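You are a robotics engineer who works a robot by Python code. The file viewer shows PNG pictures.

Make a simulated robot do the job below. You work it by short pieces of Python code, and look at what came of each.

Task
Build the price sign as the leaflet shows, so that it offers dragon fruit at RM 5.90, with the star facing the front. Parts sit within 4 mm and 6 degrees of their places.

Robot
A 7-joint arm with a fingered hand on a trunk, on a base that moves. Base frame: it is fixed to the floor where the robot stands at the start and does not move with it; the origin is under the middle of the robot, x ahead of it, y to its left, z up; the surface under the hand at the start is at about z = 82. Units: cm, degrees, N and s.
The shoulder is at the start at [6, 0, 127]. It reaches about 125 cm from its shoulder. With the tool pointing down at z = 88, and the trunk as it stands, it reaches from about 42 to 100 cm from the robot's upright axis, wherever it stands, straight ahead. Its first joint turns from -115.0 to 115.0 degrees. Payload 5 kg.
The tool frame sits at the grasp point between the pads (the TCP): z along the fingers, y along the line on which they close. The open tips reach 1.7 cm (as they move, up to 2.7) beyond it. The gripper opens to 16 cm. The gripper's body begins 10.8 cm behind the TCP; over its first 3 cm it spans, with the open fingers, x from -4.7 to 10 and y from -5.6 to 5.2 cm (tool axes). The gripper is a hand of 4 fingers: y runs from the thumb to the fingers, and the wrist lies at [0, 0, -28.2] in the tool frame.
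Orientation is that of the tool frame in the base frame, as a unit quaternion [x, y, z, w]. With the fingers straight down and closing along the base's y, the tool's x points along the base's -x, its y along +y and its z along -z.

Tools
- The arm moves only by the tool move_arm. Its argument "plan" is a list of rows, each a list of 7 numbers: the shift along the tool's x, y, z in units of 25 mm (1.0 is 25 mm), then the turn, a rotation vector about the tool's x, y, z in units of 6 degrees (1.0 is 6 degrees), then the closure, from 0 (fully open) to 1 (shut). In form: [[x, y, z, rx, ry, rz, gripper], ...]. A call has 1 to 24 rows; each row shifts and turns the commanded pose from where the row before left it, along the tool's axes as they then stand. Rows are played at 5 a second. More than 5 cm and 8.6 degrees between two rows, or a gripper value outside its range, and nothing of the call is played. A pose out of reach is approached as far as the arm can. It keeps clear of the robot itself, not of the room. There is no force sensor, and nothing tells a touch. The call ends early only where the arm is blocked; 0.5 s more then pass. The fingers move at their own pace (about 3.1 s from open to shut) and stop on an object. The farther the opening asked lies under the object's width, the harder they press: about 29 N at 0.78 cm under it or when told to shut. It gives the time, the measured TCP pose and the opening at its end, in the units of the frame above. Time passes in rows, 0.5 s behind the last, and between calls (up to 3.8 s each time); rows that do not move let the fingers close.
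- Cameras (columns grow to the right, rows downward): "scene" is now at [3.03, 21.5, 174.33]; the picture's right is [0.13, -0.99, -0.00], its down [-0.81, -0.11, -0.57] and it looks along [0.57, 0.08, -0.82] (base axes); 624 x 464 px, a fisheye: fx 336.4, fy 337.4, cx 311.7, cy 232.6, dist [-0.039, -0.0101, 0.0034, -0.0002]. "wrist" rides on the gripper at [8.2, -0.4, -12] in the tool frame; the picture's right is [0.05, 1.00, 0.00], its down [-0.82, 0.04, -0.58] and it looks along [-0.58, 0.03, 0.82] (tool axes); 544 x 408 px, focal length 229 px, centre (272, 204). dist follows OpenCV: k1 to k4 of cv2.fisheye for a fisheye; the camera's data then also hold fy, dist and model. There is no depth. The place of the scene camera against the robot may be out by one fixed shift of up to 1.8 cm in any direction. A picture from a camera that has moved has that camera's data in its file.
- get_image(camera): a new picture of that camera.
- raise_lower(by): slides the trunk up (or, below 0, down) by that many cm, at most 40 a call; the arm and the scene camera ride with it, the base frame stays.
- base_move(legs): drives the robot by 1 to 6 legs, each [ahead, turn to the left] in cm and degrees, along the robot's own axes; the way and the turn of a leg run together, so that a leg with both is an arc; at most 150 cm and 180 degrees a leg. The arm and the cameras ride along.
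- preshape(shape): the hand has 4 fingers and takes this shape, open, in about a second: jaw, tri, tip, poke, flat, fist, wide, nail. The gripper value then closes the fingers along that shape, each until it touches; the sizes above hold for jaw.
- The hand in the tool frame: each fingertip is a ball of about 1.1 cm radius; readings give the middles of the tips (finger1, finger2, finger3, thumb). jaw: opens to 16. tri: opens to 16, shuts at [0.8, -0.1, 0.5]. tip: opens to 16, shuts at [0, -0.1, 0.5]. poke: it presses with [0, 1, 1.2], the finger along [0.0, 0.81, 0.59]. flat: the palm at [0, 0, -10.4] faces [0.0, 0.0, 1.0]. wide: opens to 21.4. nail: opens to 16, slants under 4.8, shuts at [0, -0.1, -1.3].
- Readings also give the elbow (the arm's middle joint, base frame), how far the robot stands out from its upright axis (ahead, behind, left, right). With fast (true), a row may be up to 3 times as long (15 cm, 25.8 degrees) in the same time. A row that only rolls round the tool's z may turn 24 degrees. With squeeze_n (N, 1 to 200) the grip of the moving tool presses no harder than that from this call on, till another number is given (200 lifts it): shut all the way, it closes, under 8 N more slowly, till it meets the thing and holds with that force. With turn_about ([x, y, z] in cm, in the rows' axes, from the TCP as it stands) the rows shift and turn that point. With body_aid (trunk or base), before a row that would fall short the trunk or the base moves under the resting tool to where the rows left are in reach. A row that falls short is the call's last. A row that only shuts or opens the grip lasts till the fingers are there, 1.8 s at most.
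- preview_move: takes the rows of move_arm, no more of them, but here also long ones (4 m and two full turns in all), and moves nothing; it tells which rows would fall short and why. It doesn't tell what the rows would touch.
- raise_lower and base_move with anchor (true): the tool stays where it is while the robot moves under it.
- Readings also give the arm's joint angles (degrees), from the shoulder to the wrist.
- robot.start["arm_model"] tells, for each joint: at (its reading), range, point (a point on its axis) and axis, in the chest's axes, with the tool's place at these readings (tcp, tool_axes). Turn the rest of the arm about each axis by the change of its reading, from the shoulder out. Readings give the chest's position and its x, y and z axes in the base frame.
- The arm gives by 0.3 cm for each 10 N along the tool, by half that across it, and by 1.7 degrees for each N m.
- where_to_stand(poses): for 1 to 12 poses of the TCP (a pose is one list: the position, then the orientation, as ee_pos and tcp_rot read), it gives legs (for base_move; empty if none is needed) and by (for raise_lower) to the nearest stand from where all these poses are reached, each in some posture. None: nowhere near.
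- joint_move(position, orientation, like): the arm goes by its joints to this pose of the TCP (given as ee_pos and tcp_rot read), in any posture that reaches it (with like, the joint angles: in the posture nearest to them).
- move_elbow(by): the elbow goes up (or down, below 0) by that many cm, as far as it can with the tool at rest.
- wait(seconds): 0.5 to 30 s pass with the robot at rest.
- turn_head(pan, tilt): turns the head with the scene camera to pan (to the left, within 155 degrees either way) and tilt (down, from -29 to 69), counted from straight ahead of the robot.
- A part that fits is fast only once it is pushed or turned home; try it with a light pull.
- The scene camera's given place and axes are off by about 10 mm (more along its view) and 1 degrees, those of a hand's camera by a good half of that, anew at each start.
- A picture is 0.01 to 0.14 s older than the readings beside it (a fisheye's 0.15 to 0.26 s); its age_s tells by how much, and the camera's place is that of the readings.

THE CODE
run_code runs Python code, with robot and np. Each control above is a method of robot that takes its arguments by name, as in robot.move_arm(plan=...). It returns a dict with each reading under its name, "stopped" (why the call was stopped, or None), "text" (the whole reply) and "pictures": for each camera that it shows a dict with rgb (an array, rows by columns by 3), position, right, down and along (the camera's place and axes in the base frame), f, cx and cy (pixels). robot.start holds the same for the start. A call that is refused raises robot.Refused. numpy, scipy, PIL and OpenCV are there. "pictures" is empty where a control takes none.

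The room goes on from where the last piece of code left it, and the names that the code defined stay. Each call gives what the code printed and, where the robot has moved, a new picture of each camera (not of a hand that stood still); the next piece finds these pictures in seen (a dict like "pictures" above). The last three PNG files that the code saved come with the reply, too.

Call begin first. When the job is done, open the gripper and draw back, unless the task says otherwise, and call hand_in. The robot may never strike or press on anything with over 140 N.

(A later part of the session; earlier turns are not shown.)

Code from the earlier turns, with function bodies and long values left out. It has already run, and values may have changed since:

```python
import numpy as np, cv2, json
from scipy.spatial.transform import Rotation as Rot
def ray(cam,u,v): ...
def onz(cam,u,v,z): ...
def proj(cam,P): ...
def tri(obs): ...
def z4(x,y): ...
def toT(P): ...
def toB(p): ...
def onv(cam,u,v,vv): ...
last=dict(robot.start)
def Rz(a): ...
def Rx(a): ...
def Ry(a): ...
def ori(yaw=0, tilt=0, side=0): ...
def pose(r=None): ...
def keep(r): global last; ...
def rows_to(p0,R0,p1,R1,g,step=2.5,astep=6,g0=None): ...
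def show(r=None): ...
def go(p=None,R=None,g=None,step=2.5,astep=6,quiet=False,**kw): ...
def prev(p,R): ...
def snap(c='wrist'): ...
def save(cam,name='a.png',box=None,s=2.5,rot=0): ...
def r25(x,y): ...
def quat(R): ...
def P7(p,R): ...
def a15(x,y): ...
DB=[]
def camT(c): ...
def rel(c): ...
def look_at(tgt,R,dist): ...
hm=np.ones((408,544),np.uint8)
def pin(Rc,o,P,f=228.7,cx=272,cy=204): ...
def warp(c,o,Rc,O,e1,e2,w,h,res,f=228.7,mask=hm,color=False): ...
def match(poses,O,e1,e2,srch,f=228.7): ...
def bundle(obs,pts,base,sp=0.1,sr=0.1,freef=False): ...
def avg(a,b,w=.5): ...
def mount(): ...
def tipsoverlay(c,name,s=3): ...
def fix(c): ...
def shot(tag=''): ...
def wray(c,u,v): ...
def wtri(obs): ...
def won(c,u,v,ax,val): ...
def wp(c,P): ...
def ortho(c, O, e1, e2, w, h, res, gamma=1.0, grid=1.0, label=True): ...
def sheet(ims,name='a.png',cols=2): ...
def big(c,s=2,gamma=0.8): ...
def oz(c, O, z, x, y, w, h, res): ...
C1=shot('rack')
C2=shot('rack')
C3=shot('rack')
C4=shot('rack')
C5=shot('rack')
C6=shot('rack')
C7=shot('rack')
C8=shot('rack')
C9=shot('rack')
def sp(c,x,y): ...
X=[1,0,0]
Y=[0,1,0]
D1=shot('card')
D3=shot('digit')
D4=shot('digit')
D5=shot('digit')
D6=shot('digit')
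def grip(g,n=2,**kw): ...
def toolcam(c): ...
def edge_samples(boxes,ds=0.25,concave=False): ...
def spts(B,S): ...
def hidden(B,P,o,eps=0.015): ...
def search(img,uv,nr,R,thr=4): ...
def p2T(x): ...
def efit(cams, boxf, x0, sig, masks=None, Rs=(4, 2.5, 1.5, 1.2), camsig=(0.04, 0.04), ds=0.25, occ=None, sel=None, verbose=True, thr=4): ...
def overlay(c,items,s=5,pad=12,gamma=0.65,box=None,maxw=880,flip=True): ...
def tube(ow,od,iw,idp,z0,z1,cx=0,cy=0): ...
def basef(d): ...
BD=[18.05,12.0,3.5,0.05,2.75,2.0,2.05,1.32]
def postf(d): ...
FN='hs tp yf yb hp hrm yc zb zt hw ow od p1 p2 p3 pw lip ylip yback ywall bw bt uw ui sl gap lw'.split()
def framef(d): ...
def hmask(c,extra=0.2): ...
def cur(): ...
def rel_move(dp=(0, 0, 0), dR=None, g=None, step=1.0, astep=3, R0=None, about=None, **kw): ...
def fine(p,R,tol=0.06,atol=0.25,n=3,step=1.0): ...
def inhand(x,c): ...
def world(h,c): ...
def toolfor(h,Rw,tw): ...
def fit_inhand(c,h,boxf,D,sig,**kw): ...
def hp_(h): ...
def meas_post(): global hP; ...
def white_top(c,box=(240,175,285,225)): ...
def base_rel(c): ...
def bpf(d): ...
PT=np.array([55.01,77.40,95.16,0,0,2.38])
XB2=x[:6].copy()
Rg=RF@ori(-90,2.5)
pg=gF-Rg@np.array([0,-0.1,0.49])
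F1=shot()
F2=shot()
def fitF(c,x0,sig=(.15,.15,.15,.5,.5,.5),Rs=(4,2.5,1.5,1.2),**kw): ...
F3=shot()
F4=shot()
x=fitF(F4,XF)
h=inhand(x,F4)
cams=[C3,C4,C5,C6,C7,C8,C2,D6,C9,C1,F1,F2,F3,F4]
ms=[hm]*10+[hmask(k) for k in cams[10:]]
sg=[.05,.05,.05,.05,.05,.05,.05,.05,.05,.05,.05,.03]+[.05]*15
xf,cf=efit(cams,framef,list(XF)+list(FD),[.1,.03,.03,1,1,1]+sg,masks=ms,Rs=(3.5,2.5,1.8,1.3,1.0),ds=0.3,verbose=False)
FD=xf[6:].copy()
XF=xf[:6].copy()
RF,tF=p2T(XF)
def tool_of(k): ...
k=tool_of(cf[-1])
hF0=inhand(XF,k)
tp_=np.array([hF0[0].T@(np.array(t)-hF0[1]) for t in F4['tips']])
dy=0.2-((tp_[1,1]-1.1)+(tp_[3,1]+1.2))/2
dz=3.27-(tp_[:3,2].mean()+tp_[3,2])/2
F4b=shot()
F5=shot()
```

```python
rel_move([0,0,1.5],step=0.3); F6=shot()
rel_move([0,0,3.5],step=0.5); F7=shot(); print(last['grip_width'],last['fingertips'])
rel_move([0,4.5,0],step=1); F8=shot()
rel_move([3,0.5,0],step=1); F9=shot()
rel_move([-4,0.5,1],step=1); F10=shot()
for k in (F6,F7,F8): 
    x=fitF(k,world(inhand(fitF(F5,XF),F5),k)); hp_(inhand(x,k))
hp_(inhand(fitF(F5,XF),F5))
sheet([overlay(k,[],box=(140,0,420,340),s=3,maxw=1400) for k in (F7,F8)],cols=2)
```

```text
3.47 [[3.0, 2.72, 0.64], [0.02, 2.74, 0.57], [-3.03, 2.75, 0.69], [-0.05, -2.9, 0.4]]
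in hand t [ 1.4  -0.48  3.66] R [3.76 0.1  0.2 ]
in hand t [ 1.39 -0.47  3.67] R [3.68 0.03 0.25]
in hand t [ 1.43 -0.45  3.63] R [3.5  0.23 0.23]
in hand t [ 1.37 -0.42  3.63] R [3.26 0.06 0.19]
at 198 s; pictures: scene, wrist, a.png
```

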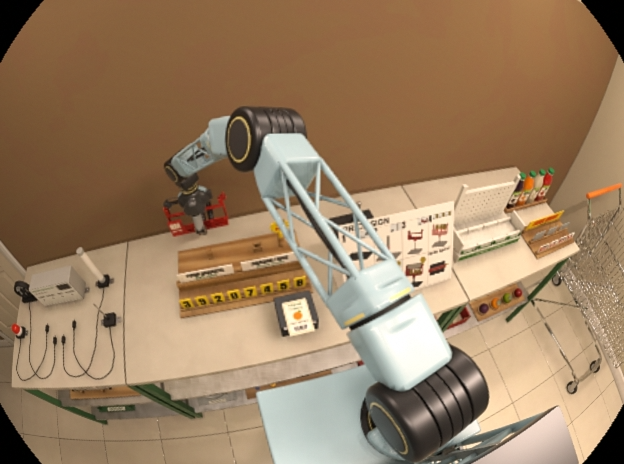

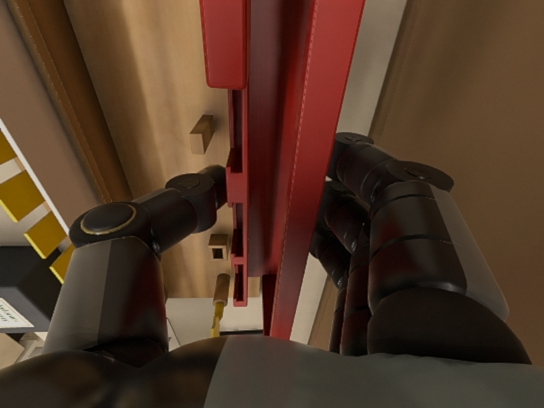

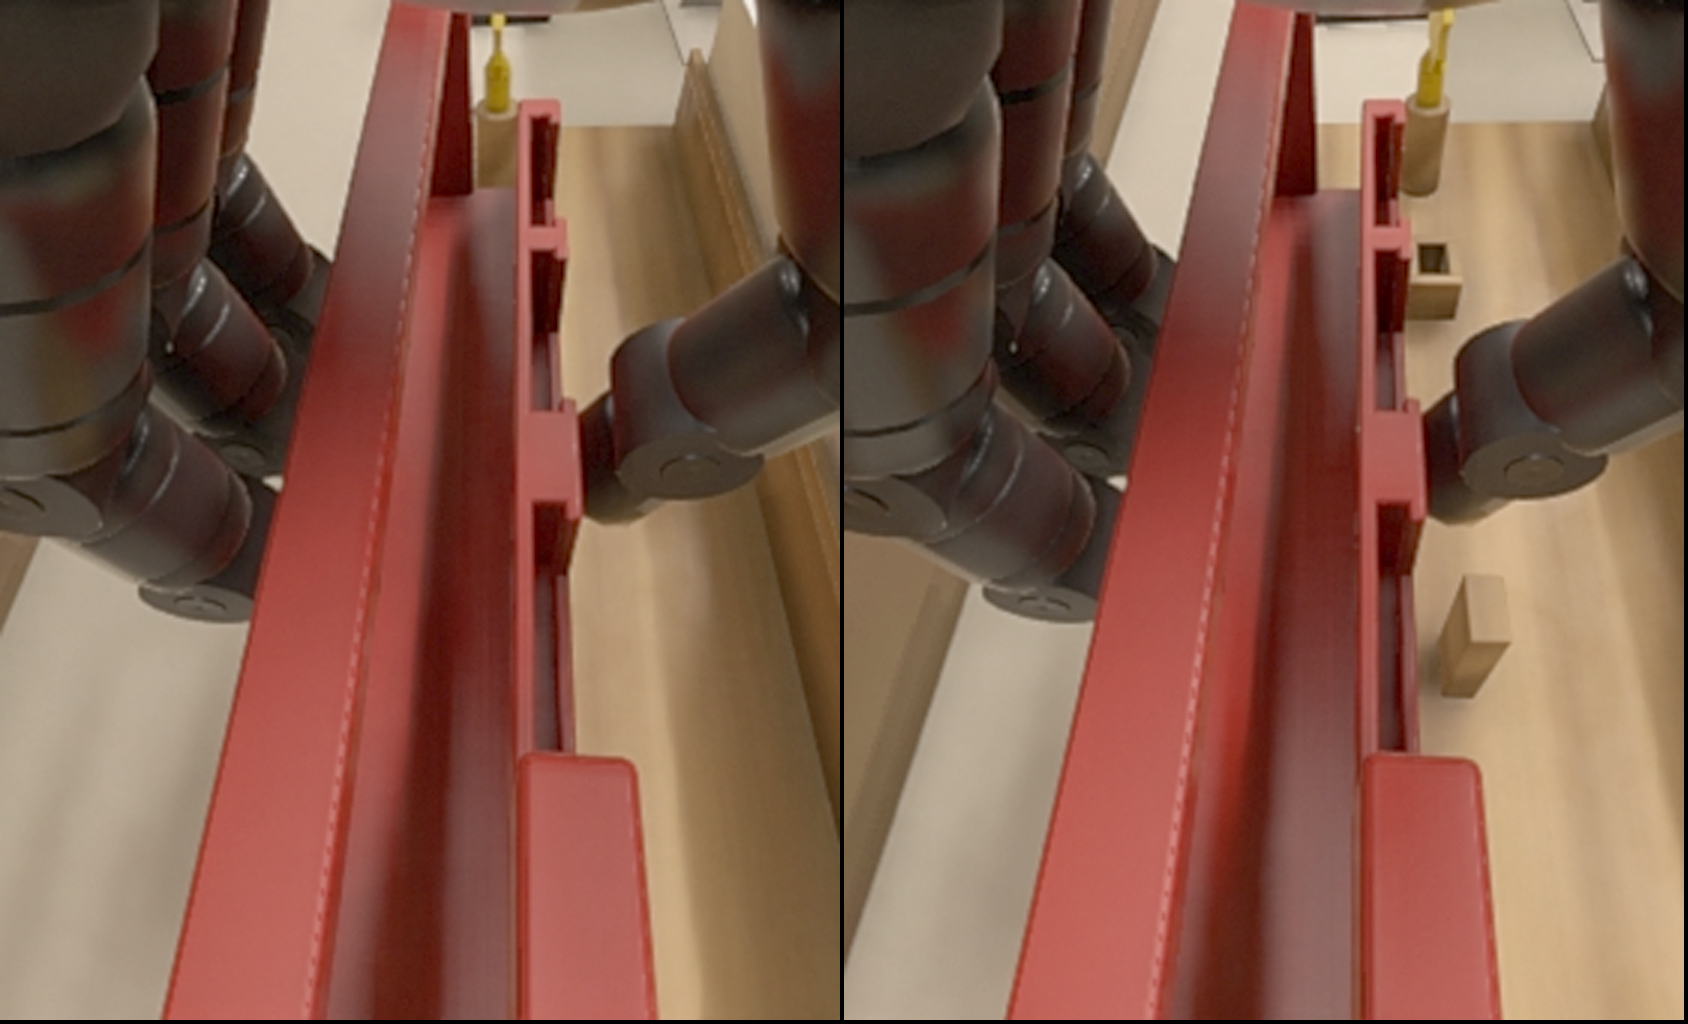

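```python
hF=inhand(fitF(F8,world(hF0,F8)),F8)
def fmask(c,h):
    m=hmask(c);B=np.array(framef(FD)).reshape(-1,3,2);tm,Rm=mount()
    for b in B:
        P=np.array([[x,y,z] for x in np.linspace(*b[0],40) for y in b[1] for z in b[2]])@h[0].T+h[1]
        P=P[(P-tm)@Rm[:,2]>0.5]
        if len(P)>2:
            q=np.zeros_like(m);cv2.fillConvexPoly(q,cv2.convexHull(np.clip(pin(Rm,tm,P),-3000,3000).astype(np.int32)),1);m[cv2.dilate(q,np.ones((7,7),np.uint8))>0]=0
    return m
cams=[F8,F9,F10]
xg,cg=efit(cams,postf,[-2.0,75.75,88.9,0,0,-1.15,1.94,1.14,6.1],[.2,.2,.2,0,0,0.2,.1,.1,.2],masks=[fmask(k,hF) for k in cams],Rs=(3,2,1.5,1.2),ds=0.12,thr=2.5)
print('peg in frame model',RF.T@(xg[:3]-tF),'mouth level',RF.T@(np.array([xg[0],xg[1],tF[2]])-tF))
sheet([overlay(k,[(postf(xg[6:]),*p2T(xg))],s=10,maxw=700) for k in cg],cols=3)
```

```text
fit [-2.02 75.9  88.82  0.    0.   -1.15  1.88  1.07  6.11] 
 sd [0.05 0.05 0.15 0.   0.   0.19 0.02 0.01 0.09] n 563 mad px 0.14
peg in frame model [-0.03  0.27  2.76] mouth level [-0.08  0.27  0.  ]
at 198 s; pictures: a.png
```

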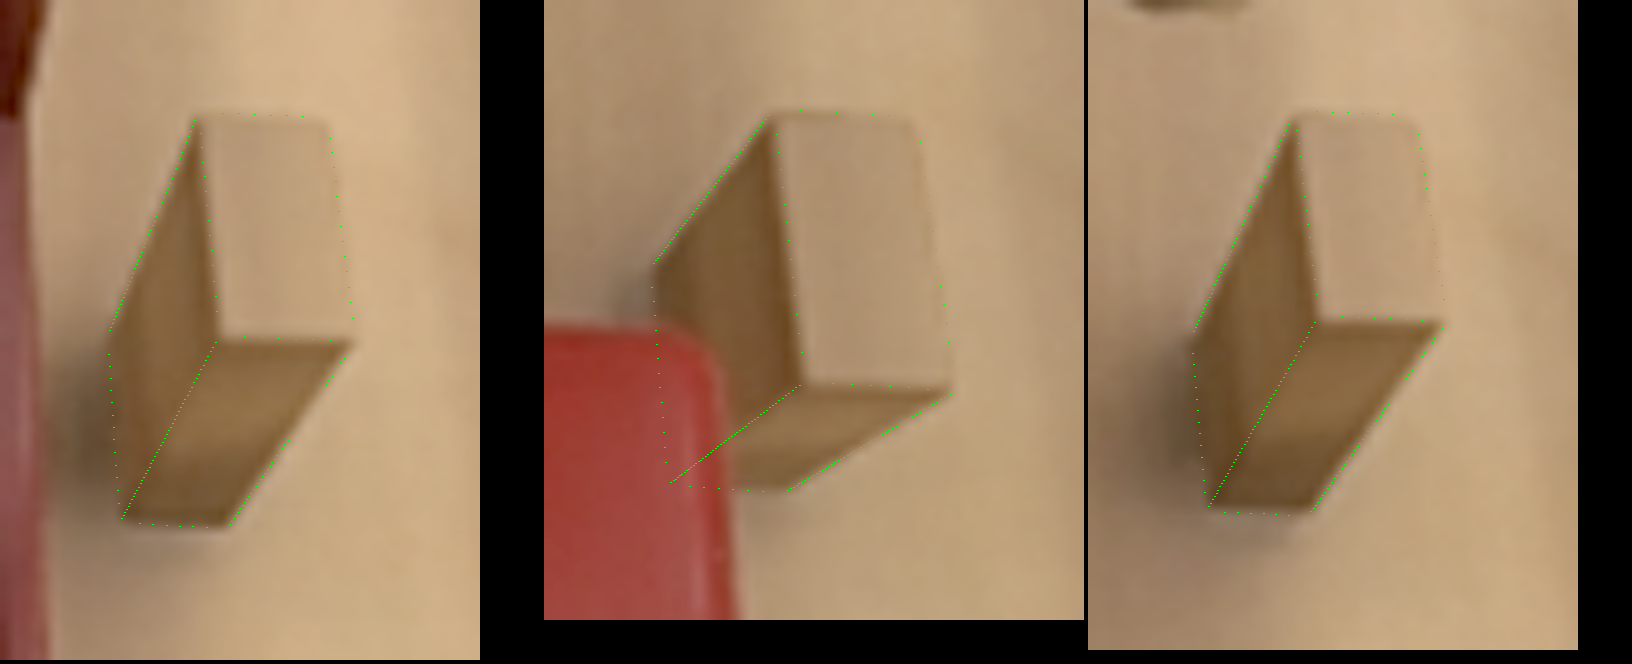

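```python
SK=np.array([-0.02,0.23,0])
hs_=[inhand(fitF(k,world(hF,k)),k) for k in (F7,F8,F9,F10)]
for h in hs_: hp_(h)
hF=(Rot.from_matrix([h[0] for h in hs_]).mean().as_matrix(),np.mean([h[1] for h in hs_],0))
p0,R0=pose(); go([p0[0],80,107],R0,step=2)
RB=Rz(2.38)
p,R=toolfor(hF,RB,PT[:3]-RB@SK+[0,0,2.0])
go([p[0],p[1]+4.5,107],R,step=2.5)
go(p+[0,4.5,0],R,step=1.5); G1=shot()
rel_move([2,0.3,0]); G2=shot()
rel_move([-3,0.3,0]); G3=shot()
for k in (G1,G2,G3): hp_(inhand(fitF(k,world(hF,k)),k))
cams=[G1,G2,G3]
x,cc=efit(cams,bpf,list(XB2)+[-0.02,-0.02,8.81,1.97,1.1],[.1,.1,.03,0,0,.3,.1,.1,.02,.02,.02],masks=[fmask(k,hF) for k in cams],Rs=(3,2,1.5,1.2),thr=2.5,ds=0.15)
sheet([overlay(k,[(bpf(x[6:])[-1:],*p2T(x)),(bpf(x[6:])[:-1],*p2T(x))],box=(140,20,270,200),s=4.5,maxw=1000,gamma=.5) for k in cc],cols=3)
```

```text
in hand t [ 1.39 -0.47  3.67] R [3.68 0.05 0.25]
in hand t [ 1.43 -0.45  3.63] R [3.53 0.23 0.23]
in hand t [ 1.44 -0.42  3.62] R [3.26 0.33 0.19]
in hand t [ 1.43 -0.43  3.63] R [3.29 0.27 0.19]
t 200.1 tcp [ -1.98  79.94 107.07] z [ 0.02  0.04 -1.  ] y [0.02 1.   0.04] w 3.47 j [-10.9, 61.5, 25.9, 67.3, -30.3, 55.6, 42.3] elbow [ 21.97  45.88 157.23]
   err [-0.13 -0.06  0.07] [-0.15 -0.21 -0.01]
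t 206.1 tcp [ 56.42  81.82 107.2 ] z [ 0.    0.06 -1.  ] y [-0.04  1.    0.06] w 3.47 j [33.3, 59.8, 29.6, 73.2, -31.7, 51.6, -0.5] elbow [ 55.53  40.12 158.86]
   err [-0.02 -0.14  0.2 ] [-0.09 -0.05  0.1 ]
t 208.0 tcp [ 56.78  81.83 100.61] z [ 0.    0.06 -1.  ] y [-0.05  1.    0.06] w 3.45 j [32.1, 64.5, 27.4, 71.8, -32.4, 47.8, -0.5] elbow [ 55.92  41.98 154.66]
   err [ 0.34 -0.13 -0.21] [-0.09 -0.04 -0.  ]
in hand t [ 1.44 -0.39  3.62] R [2.97 0.3  0.2 ]
in hand t [ 1.43 -0.4   3.62] R [2.6  0.21 0.16]
in hand t [ 1.43 -0.39  3.61] R [2.52 0.2  0.15]
fit [55.08 77.44 86.36  0.    0.    2.28 -0.01 -0.03  8.81  1.95  1.1 ] 
 sd [0.03 0.03 0.02 0.   0.   0.04 0.01 0.01 0.02 0.01 0.01] n 1581 mad px 0.18
at 210 s; pictures: scene, wrist, a.png
```

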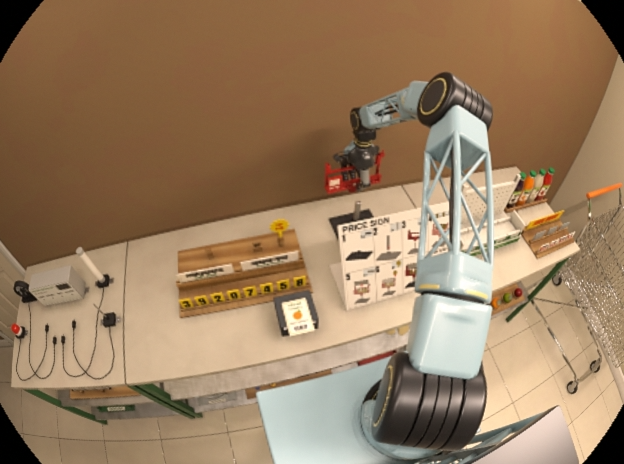

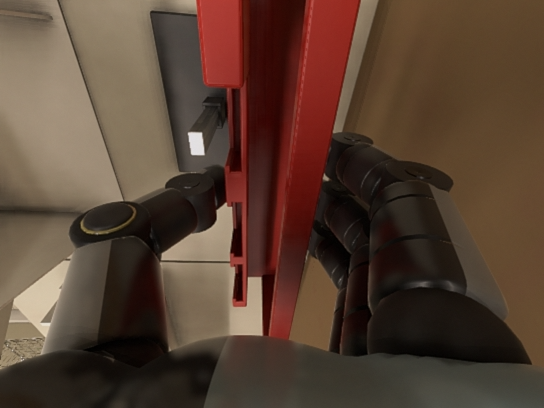

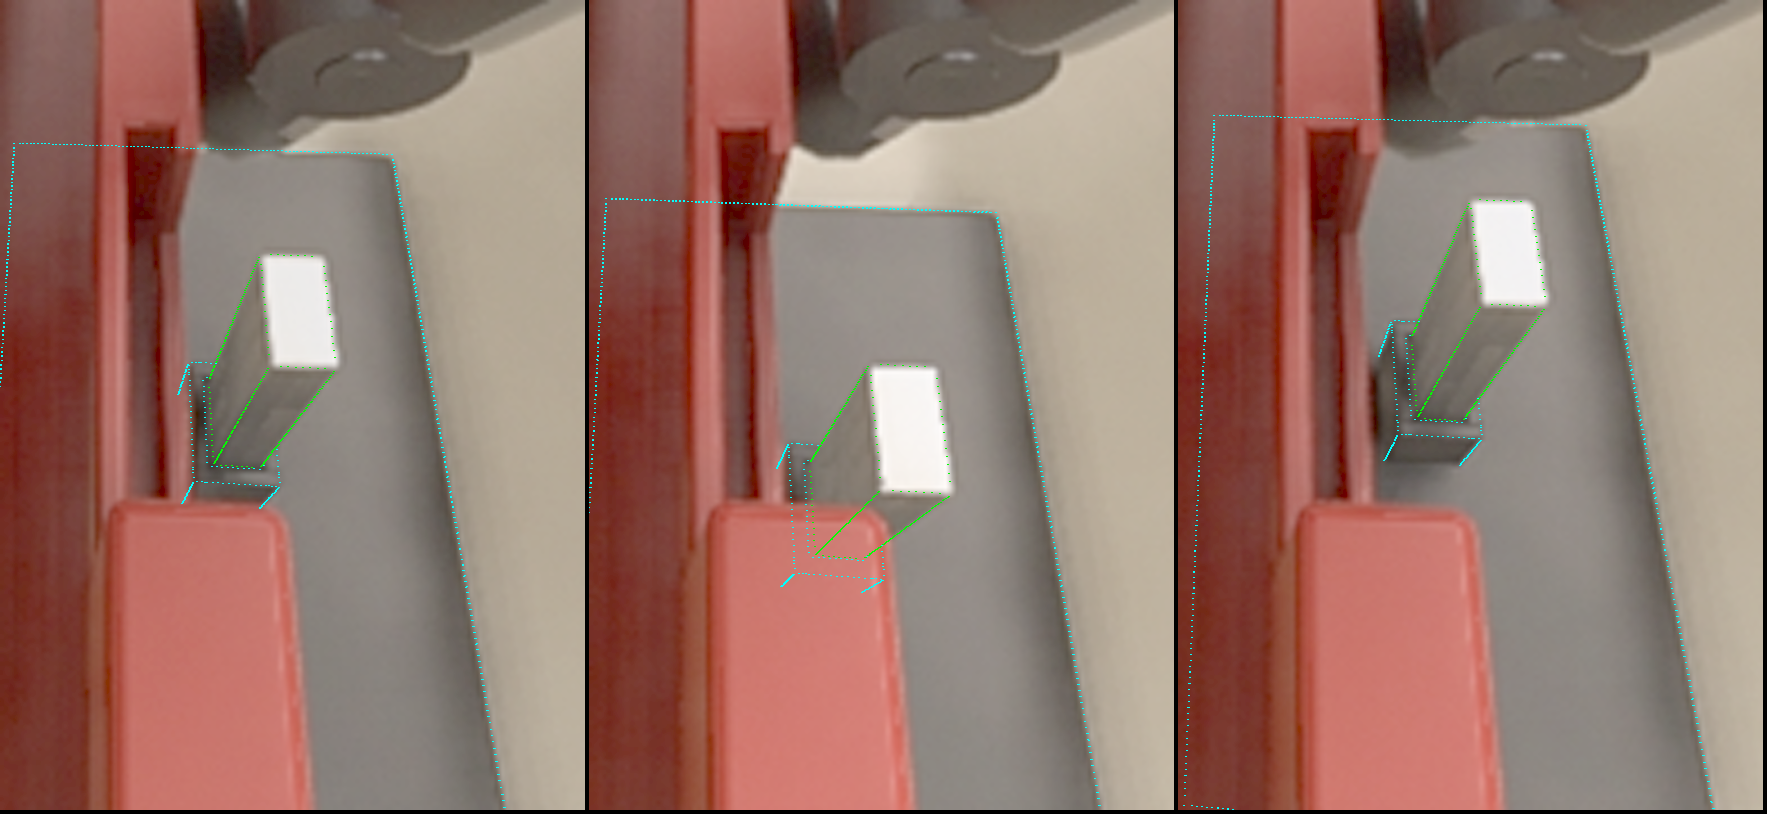

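```python
XB3=np.array([55.06,77.43,86.36,0,0,2.33]); POFF=np.array([-0.015,-0.03,8.81])
def meas_frame(verbose=True):
    global hF
    c=shot()
    hF=inhand(fitF(c,world(hF,c),Rs=(3,2,1.5,1.2)),c); xw=world(hF,c); Rw,tw=p2T(xw)
    x,_=efit([c],basef,list(XB3)+BD,[.06,.06,.04,0,0,.1]+[0]*8,masks=fmask(c,hF),camsig=None,Rs=(3,2,1.2),thr=2.5,verbose=False,sel=lambda P,S:P[:,2]<-3.4)
    e=tw+Rw@SK-(x[:3]+POFF)
    if verbose: print('mouth rel',e,'rot',xw[3:],'base',x[:3],x[5].round(2),'tcp',c['tp'],'h',hF[1])
    return e,xw,x,c
e,xw,x,c=meas_frame()
Rw,tw=p2T(xw)
rel_move([-e[0],-e[1],1.0-e[2]],Rz(2.33)@Rw.T,about=tw+Rw@SK,step=1)
e,xw,x,c=meas_frame();Rw,tw=p2T(xw)
rel_move([-e[0],-e[1],0.35-e[2]],Rz(2.33)@Rw.T,about=tw+Rw@SK,step=0.4)
e,xw,x,c=meas_frame()
sheet([overlay(c,[(framef(FD),*p2T(xw)),(basef(BD),*p2T(x))],box=(150,0,390,340),s=4,maxw=1400)],cols=1)
```

```text
mouth rel [-0.85  5.08  1.99] rot [0.56 0.24 2.28] base [55.01 77.48 86.35] 2.25 tcp [ 55.63  82.58 100.75] h [ 1.48 -0.43  3.58]
mouth rel [0.03 0.04 0.93] rot [ 0.43 -0.32  2.52] base [55.06 77.49 86.35] 2.32 tcp [56.51 77.53 99.69] h [ 1.45 -0.36  3.57]
mouth rel [0.03 0.   0.34] rot [ 0.03 -0.17  2.51] base [55.06 77.5  86.35] 2.32 tcp [56.54 77.52 99.08] h [ 1.47 -0.35  3.55]
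at 213 s; pictures: scene, wrist, a.png
```

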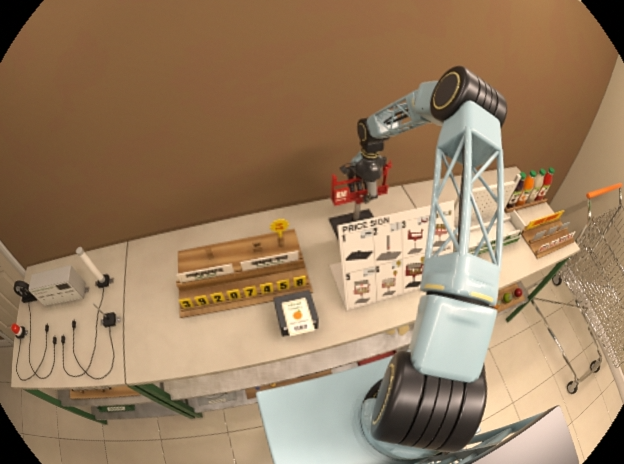

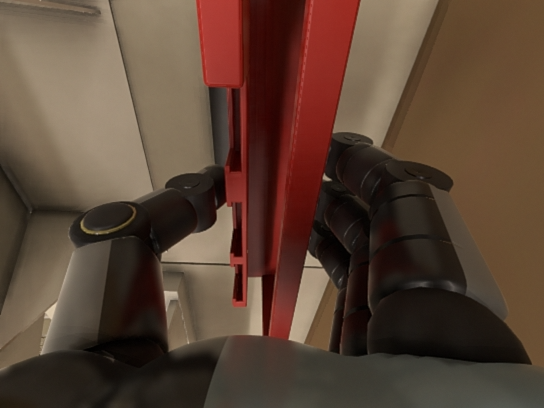

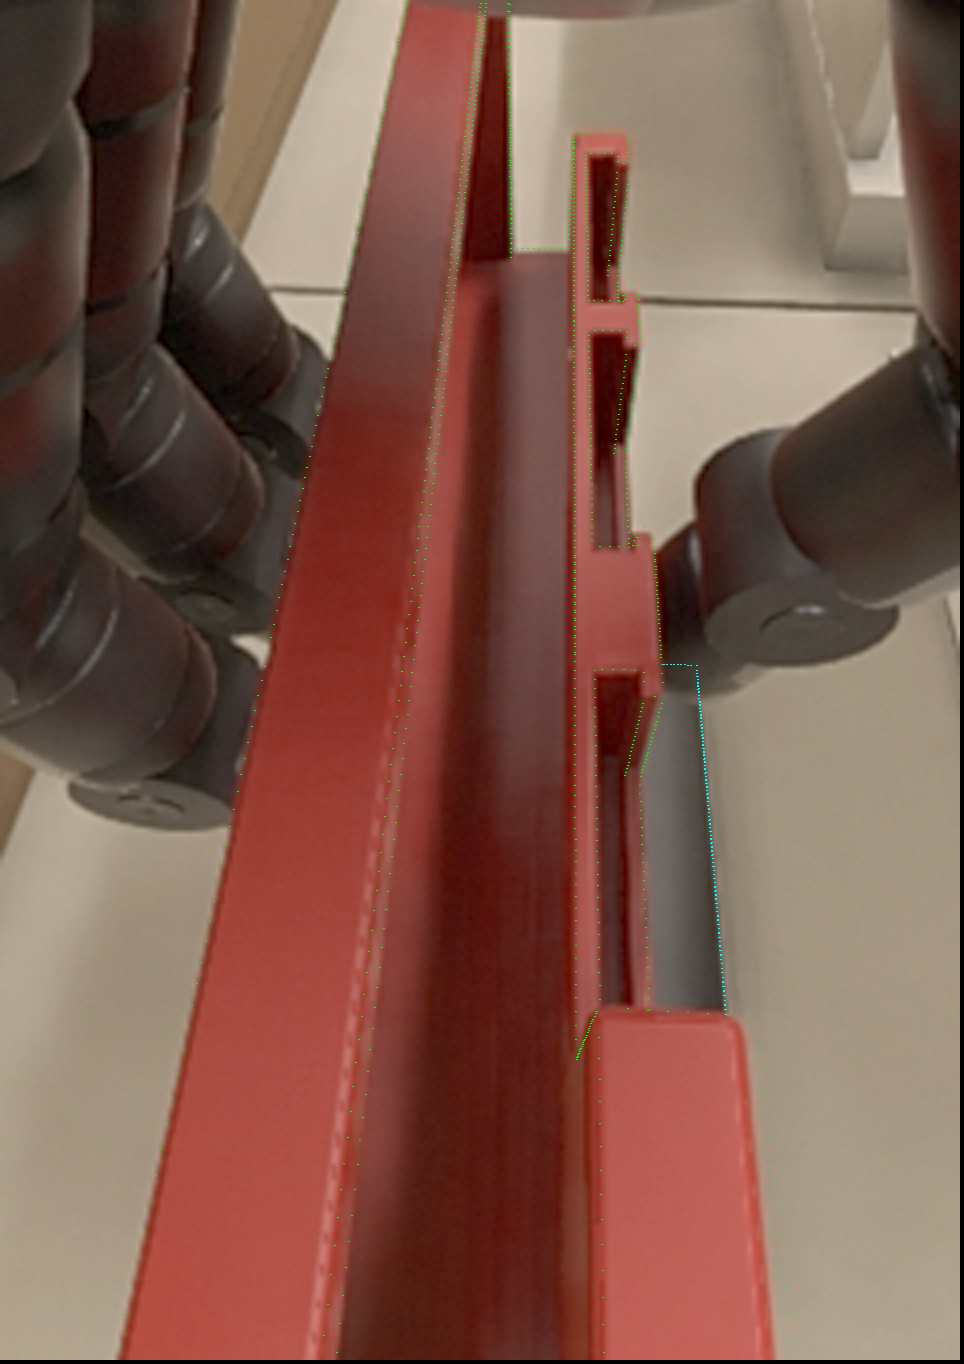

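```python
hp_(hF)
rel_move([-0.03,0,-0.8],step=0.2); e,xw,x,c=meas_frame(); hp_(hF); print(last['fingertips'])
```

```text
in hand t [ 1.47 -0.35  3.55] R [2.19 0.21 0.11]
mouth rel [-0.21  0.06 -0.33] rot [ 0.01 -0.18  2.46] base [55.06 77.38 86.36] 2.3 tcp [56.3  77.46 98.41] h [ 1.47 -0.35  3.55]
in hand t [ 1.47 -0.35  3.55] R [2.15 0.2  0.11]
[[3.0, 2.72, 0.64], [0.02, 2.74, 0.57], [-3.03, 2.75, 0.69], [-0.05, -2.9, 0.4]]
at 214 s; pictures: scene, wrist
```

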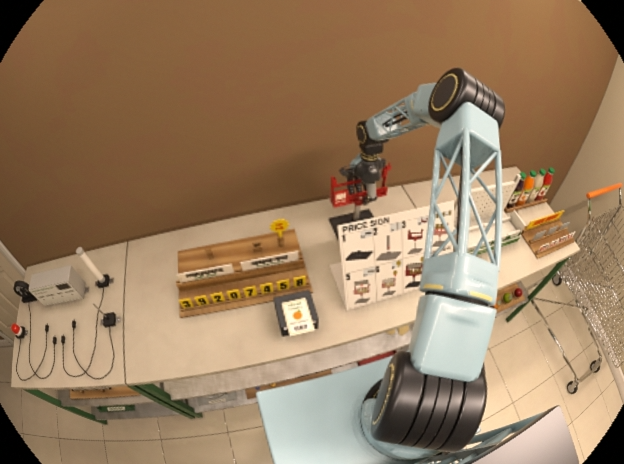

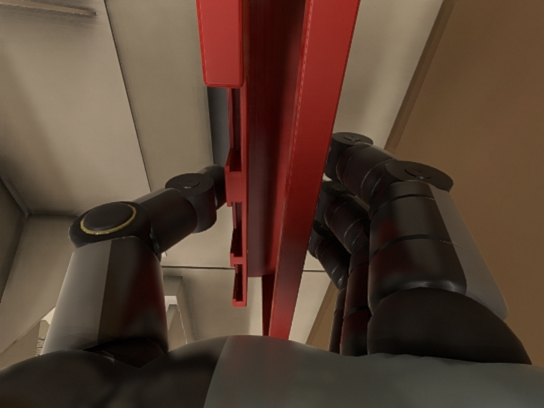

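```python
zc=c['tp'][2]
for dz in (0.5,0.7,0.7):
    r=rel_move([0,0,-dz],step=0.2); e,xw,x,c=meas_frame(); zc-=dz
    if c['tp'][2]-zc>0.3 or r.get('stopped'): print('held up');break
```

```text
mouth rel [-0.07 -0.01 -0.9 ] rot [ 0.01 -0.18  2.54] base [55.06 77.5  86.35] 2.32 tcp [56.43 77.51 97.83] h [ 1.46 -0.35  3.55]
mouth rel [-0.17  0.02 -1.5 ] rot [ 0.02 -0.19  2.46] base [55.06 77.46 86.36] 2.33 tcp [56.33 77.5  97.24] h [ 1.46 -0.35  3.55]
mouth rel [-0.15 -0.01 -2.35] rot [ 0.08 -0.2   2.57] base [55.06 77.49 86.35] 2.34 tcp [56.35 77.5  96.38] h [ 1.46 -0.34  3.55]
at 217 s; pictures: scene, wrist
```

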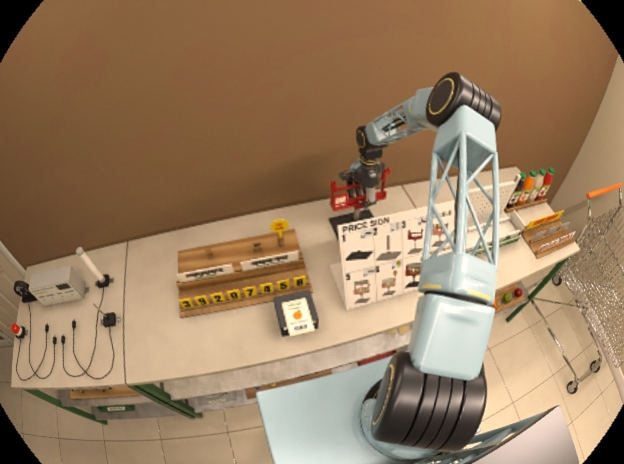

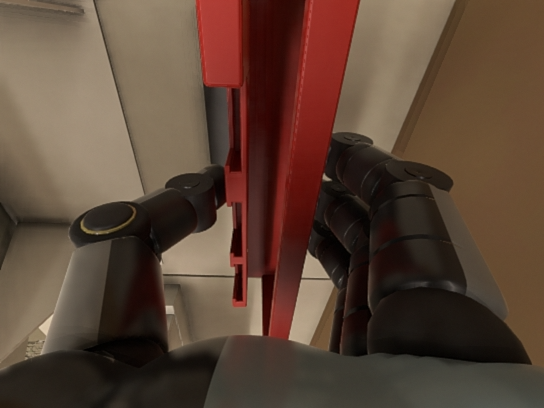

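```python
for dz in (0.45,0.3,0.3):
    r=rel_move([0.03,0,-dz],step=0.2); e,xw,x,c=meas_frame()
hp_(hF)
```

```text
mouth rel [-0.18  0.04 -2.58] rot [0.28 0.37 2.58] base [55.06 77.49 86.35] 2.32 tcp [56.41 77.53 96.1 ] h [ 1.56 -0.33  3.49]
mouth rel [-0.16  0.01 -2.56] rot [0.47 0.71 2.58] base [55.06 77.49 86.35] 2.32 tcp [56.46 77.5  96.1 ] h [ 1.57 -0.34  3.47]
mouth rel [-0.15  0.05 -2.56] rot [0.82 0.9  2.67] base [55.06 77.49 86.35] 2.31 tcp [56.48 77.51 96.07] h [ 1.58 -0.31  3.44]
in hand t [ 1.58 -0.31  3.44] R [1.64 1.15 0.02]
at 219 s; pictures: scene, wrist
```

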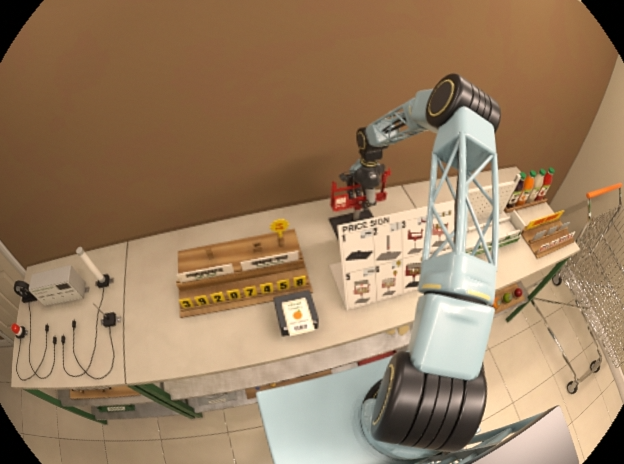

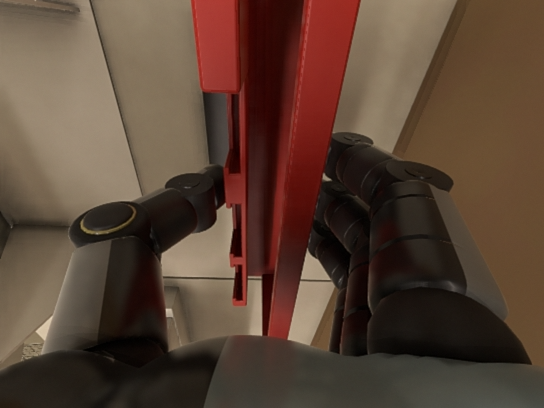

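```python
rel_move([-0.05,0,0.6],step=0.2)
grip(0.74,1); grip(0.58,2); H0=shot()
rel_move([0,0,8],step=1.0); H1=shot()
rel_move([0,0,9],step=2.0); H2=shot()
grip(0,3)
go([55,80,114],ori(-45,0),step=3,astep=8); H3=shot()
go([55,80,114],ori(0,0),step=3,astep=8); H4=shot()
go([56,75,113],ori(0,22)); H5=shot()
x0=np.array([55.0,77.2,92.45,0,0,2.4])
cams=[H1,H2,H3,H4,H5];ms=[hmask(H1),hmask(H2),hm,hm,hm]
xs,cc=efit(cams,framef,list(x0)+list(FD),[.3,.3,.3,2,2,2]+[0]*len(FD),masks=ms,Rs=(7,5,3.5,2.5,1.8,1.3),ds=0.3,verbose=False);print(xs[:6])
sheet([overlay(k,[(framef(FD),*p2T(xs)),(bpf([0,-.03,8.8,1.96,1.1]),*p2T(XB3))],s=4,maxw=900,pad=30) for k in cc[1:]],cols=2)
```

```text
w 4.05 [[3.08, 3.03, 0.65], [0.02, 3.01, 0.59], [-3.02, 3.03, 0.63], [-0.03, -3.32, 0.4]]
w 6.63 [[2.99, 4.35, 0.58], [-0.04, 4.4, 0.58], [-3.02, 4.38, 0.57], [0.02, -4.69, 0.37]]
w 15.98 [[3.04, 9.13, 0.62], [0.01, 9.02, 0.62], [-2.97, 9.09, 0.73], [-0.01, -9.37, 0.39]]
t 230.3 tcp [ 55.    79.99 114.1 ] z [-0.  0. -1.] y [-0.71  0.71  0.01] w 15.98 j [37.7, 57.1, 39.5, 74.1, -37.1, 61.5, -38.9] elbow [ 57.17  37.73 161.14]
   err [ 0.   -0.01  0.1 ] [-0.22 -0.26  0.04]
t 232.0 tcp [ 55.05  79.99 114.01] z [ 0.  0. -1.] y [-1.  0.  0.] w 15.98 j [41.3, 60.2, 47.3, 74.0, -44.9, 64.7, -79.9] elbow [ 59.76  37.07 159.15]
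   err [ 0.05 -0.01  0.01] [0.   0.   0.02]
t 233.3 tcp [ 56.06  74.91 112.93] z [ 0.    0.38 -0.93] y [-1.    0.01  0.  ] w 15.98 j [52.5, 49.2, 45.0, 102.2, -57.6, 27.8, -65.4] elbow [ 62.27  28.15 167.41]
   err [ 0.06 -0.09 -0.07] [-0.24 -0.    0.41]
[55.04 77.28 92.46  0.21 -0.24  2.27]
at 233 s; pictures: scene, wrist, a.png
```

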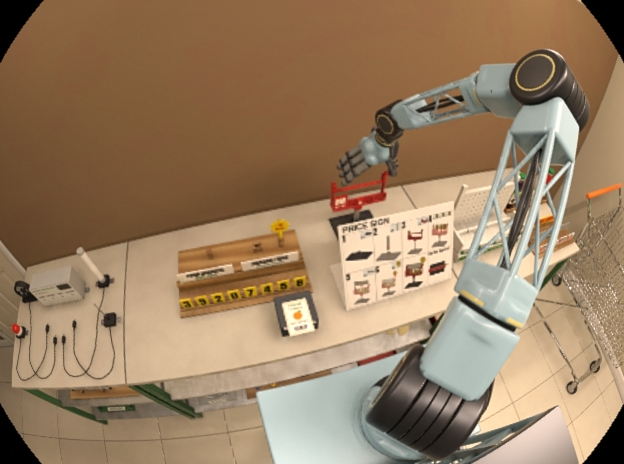

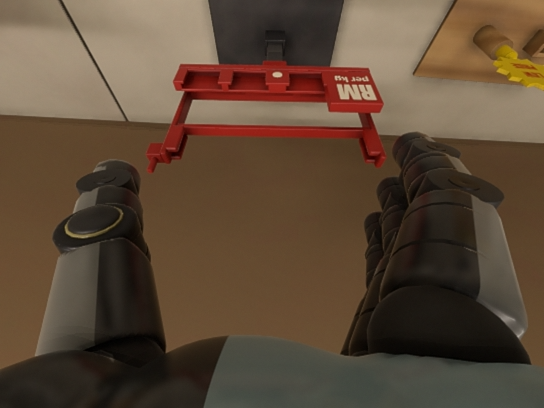

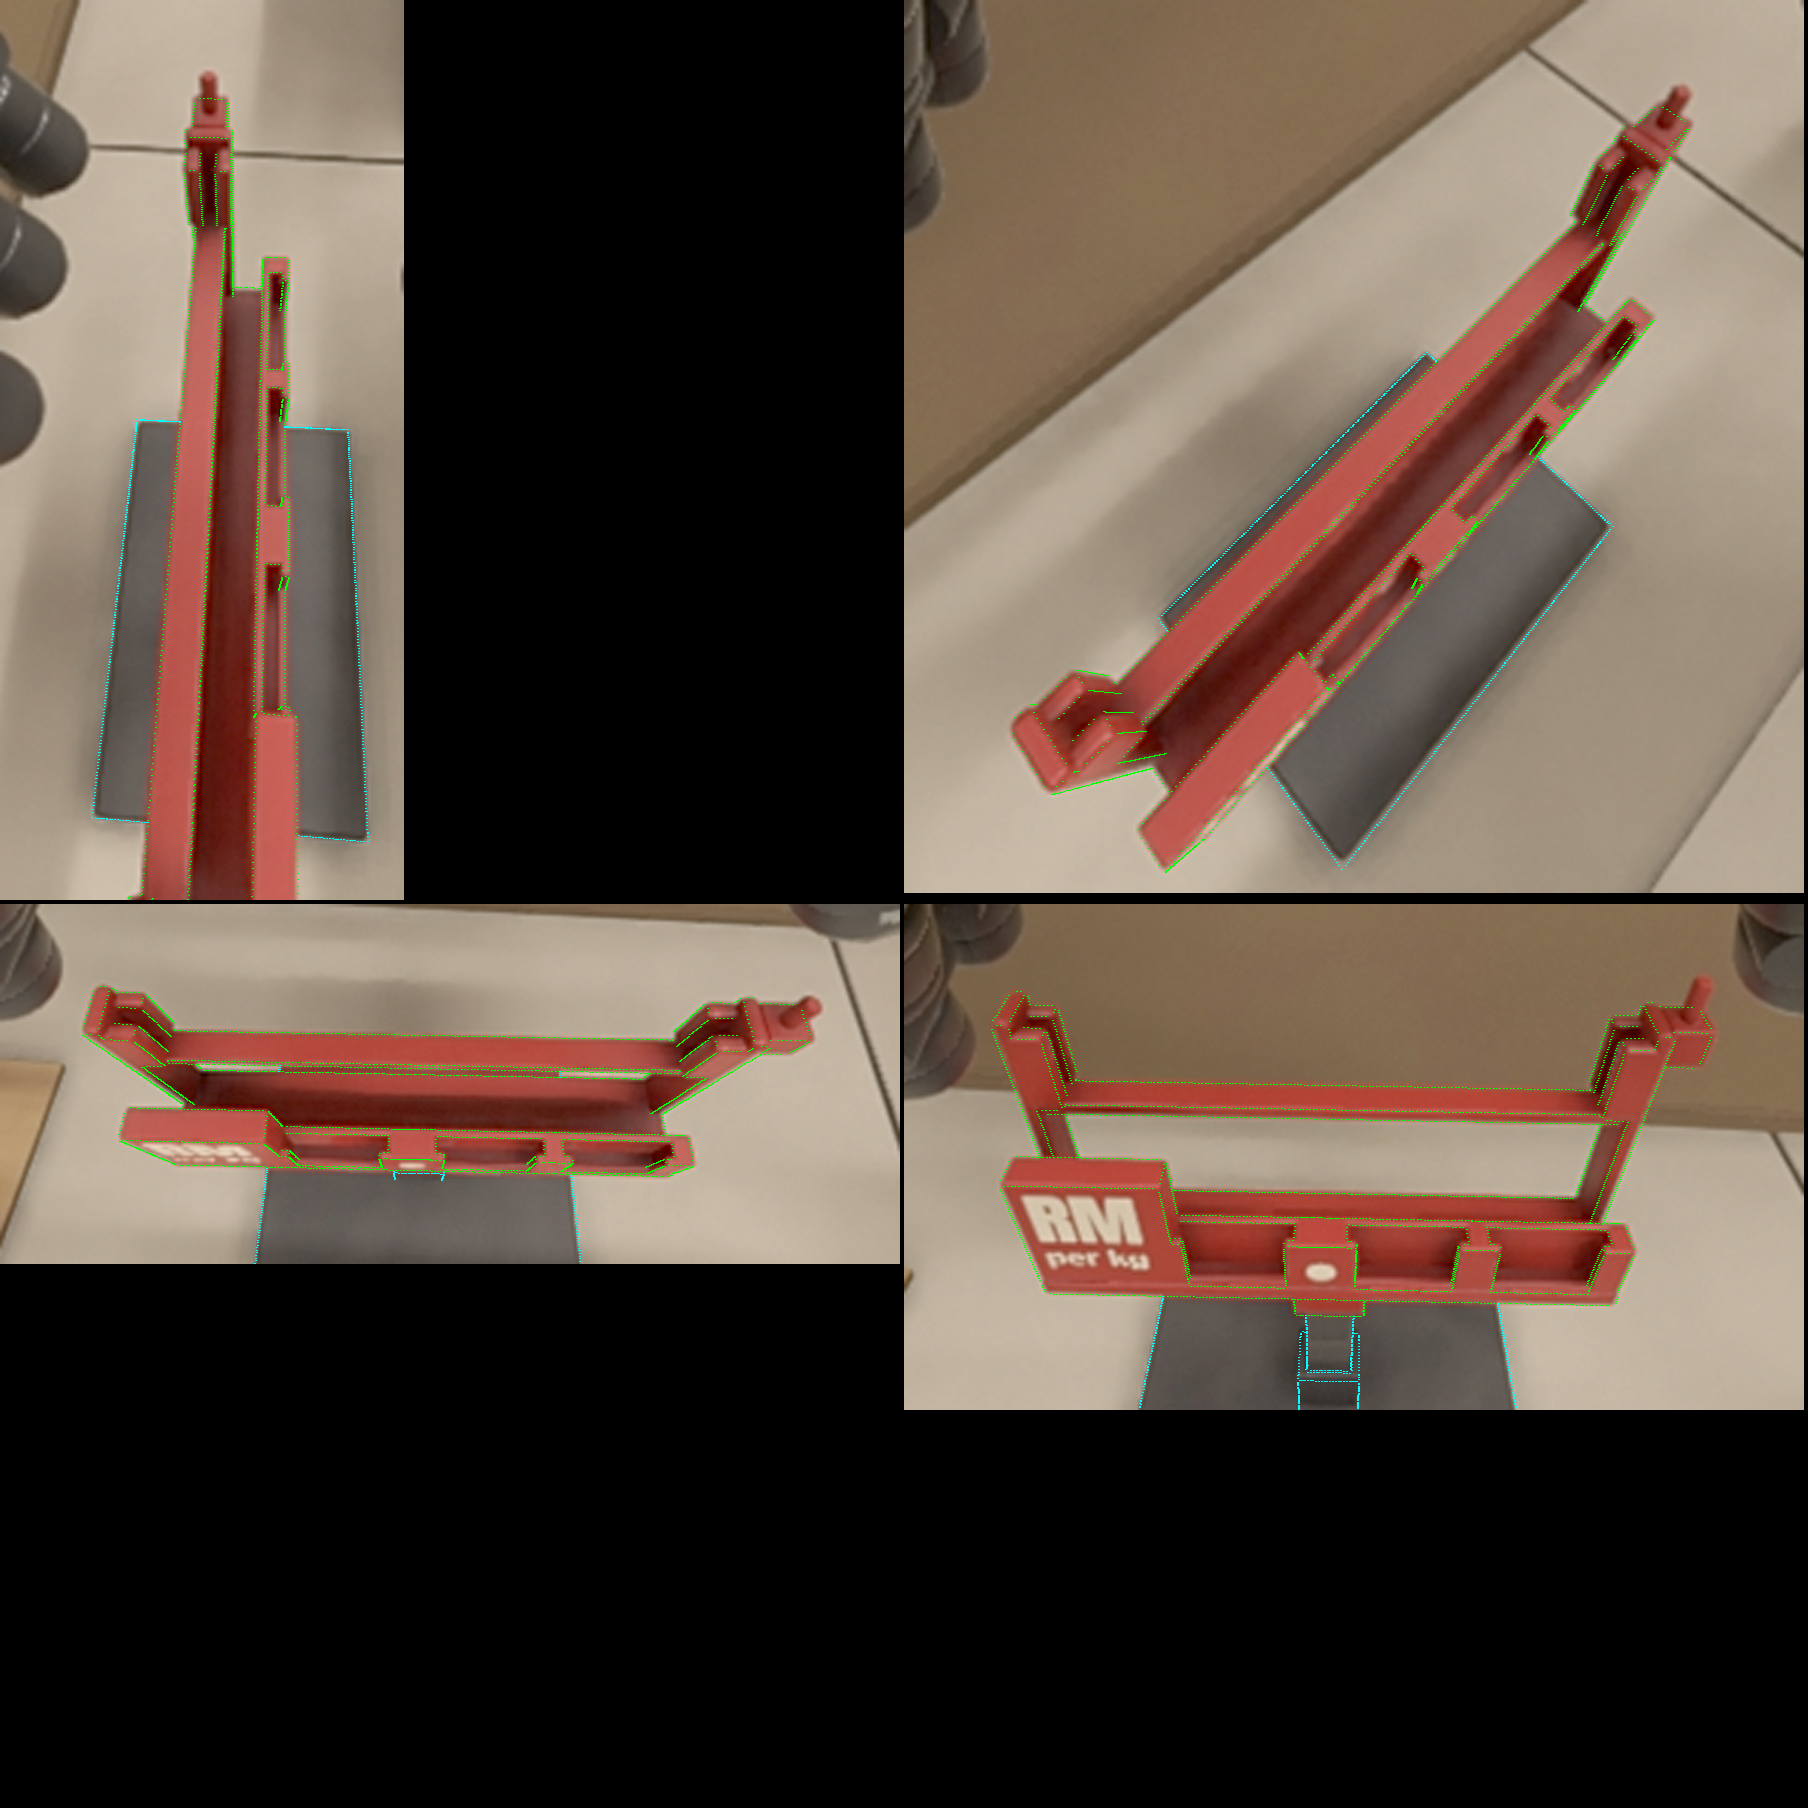

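```python
XS=xs[:6].copy()
def partcam(c,x):
    R,t=p2T(x); return dict(c,o=R.T@(c['o']-t),Rc=R.T@c['Rc'])
k=partcam(cf[-1],XF); k2=partcam(cf[-2],XF); k3=partcam(cc[3],XS)
sheet([ortho(q,[2,-1.2,6.41],X,Y,17,2.6,0.01,0.6,grid=0.5) for q in (k,k2,k3)],'a.png',cols=1)
def tilef(d): # origin: middle of the top edge
    w,t,L=d; return [(-w/2,w/2,-t/2,t/2,-L,0)]
TX={}
for nm,x0,cams in [('9',[-6.5,56.6,88.65],[D4,D5,D6,DB[14-1] if False else D4][:3]),('0',[4.8,56.35,88.7],[D1,D3,D4,D5,D6]),('5',[21.55,55.95,88.75],[D1,D3,D4])]:
    x,ct=efit(cams,tilef,x0+[0,0,-1.15,4.0,0.4,6],[.15,.15,.1,2,0.2,1,.05,.05,0],Rs=(3,2,1.5,1.2),ds=0.12,sel=lambda P,S:P[:,2]>-4.5)
    TX[nm]=x[:6]
    if nm=='0': sheet([overlay(q,[(tilef(x[6:]),*p2T(x))],s=8,maxw=560) for q in ct],'b.png',cols=3)
```

```text
fit [-6.49 56.5  88.77 -0.14  0.08 -0.85  4.03  0.38  6.  ] 
 sd [0.03 0.04 0.06 0.51 0.18 0.3  0.02 0.01 0.  ] n 475 mad px 0.21
fit [ 4.78 56.28 88.81 -0.67  0.08 -1.1   3.99  0.39  6.  ] 
 sd [0.02 0.03 0.04 0.27 0.16 0.18 0.01 0.01 0.  ] n 733 mad px 0.20
fit [21.57 55.79 88.96 -0.1  -0.04 -0.89  3.96  0.38  6.  ] 
 sd [0.03 0.03 0.06 0.34 0.17 0.21 0.02 0.01 0.  ] n 505 mad px 0.16
at 233 s; pictures: a.png, b.png
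```

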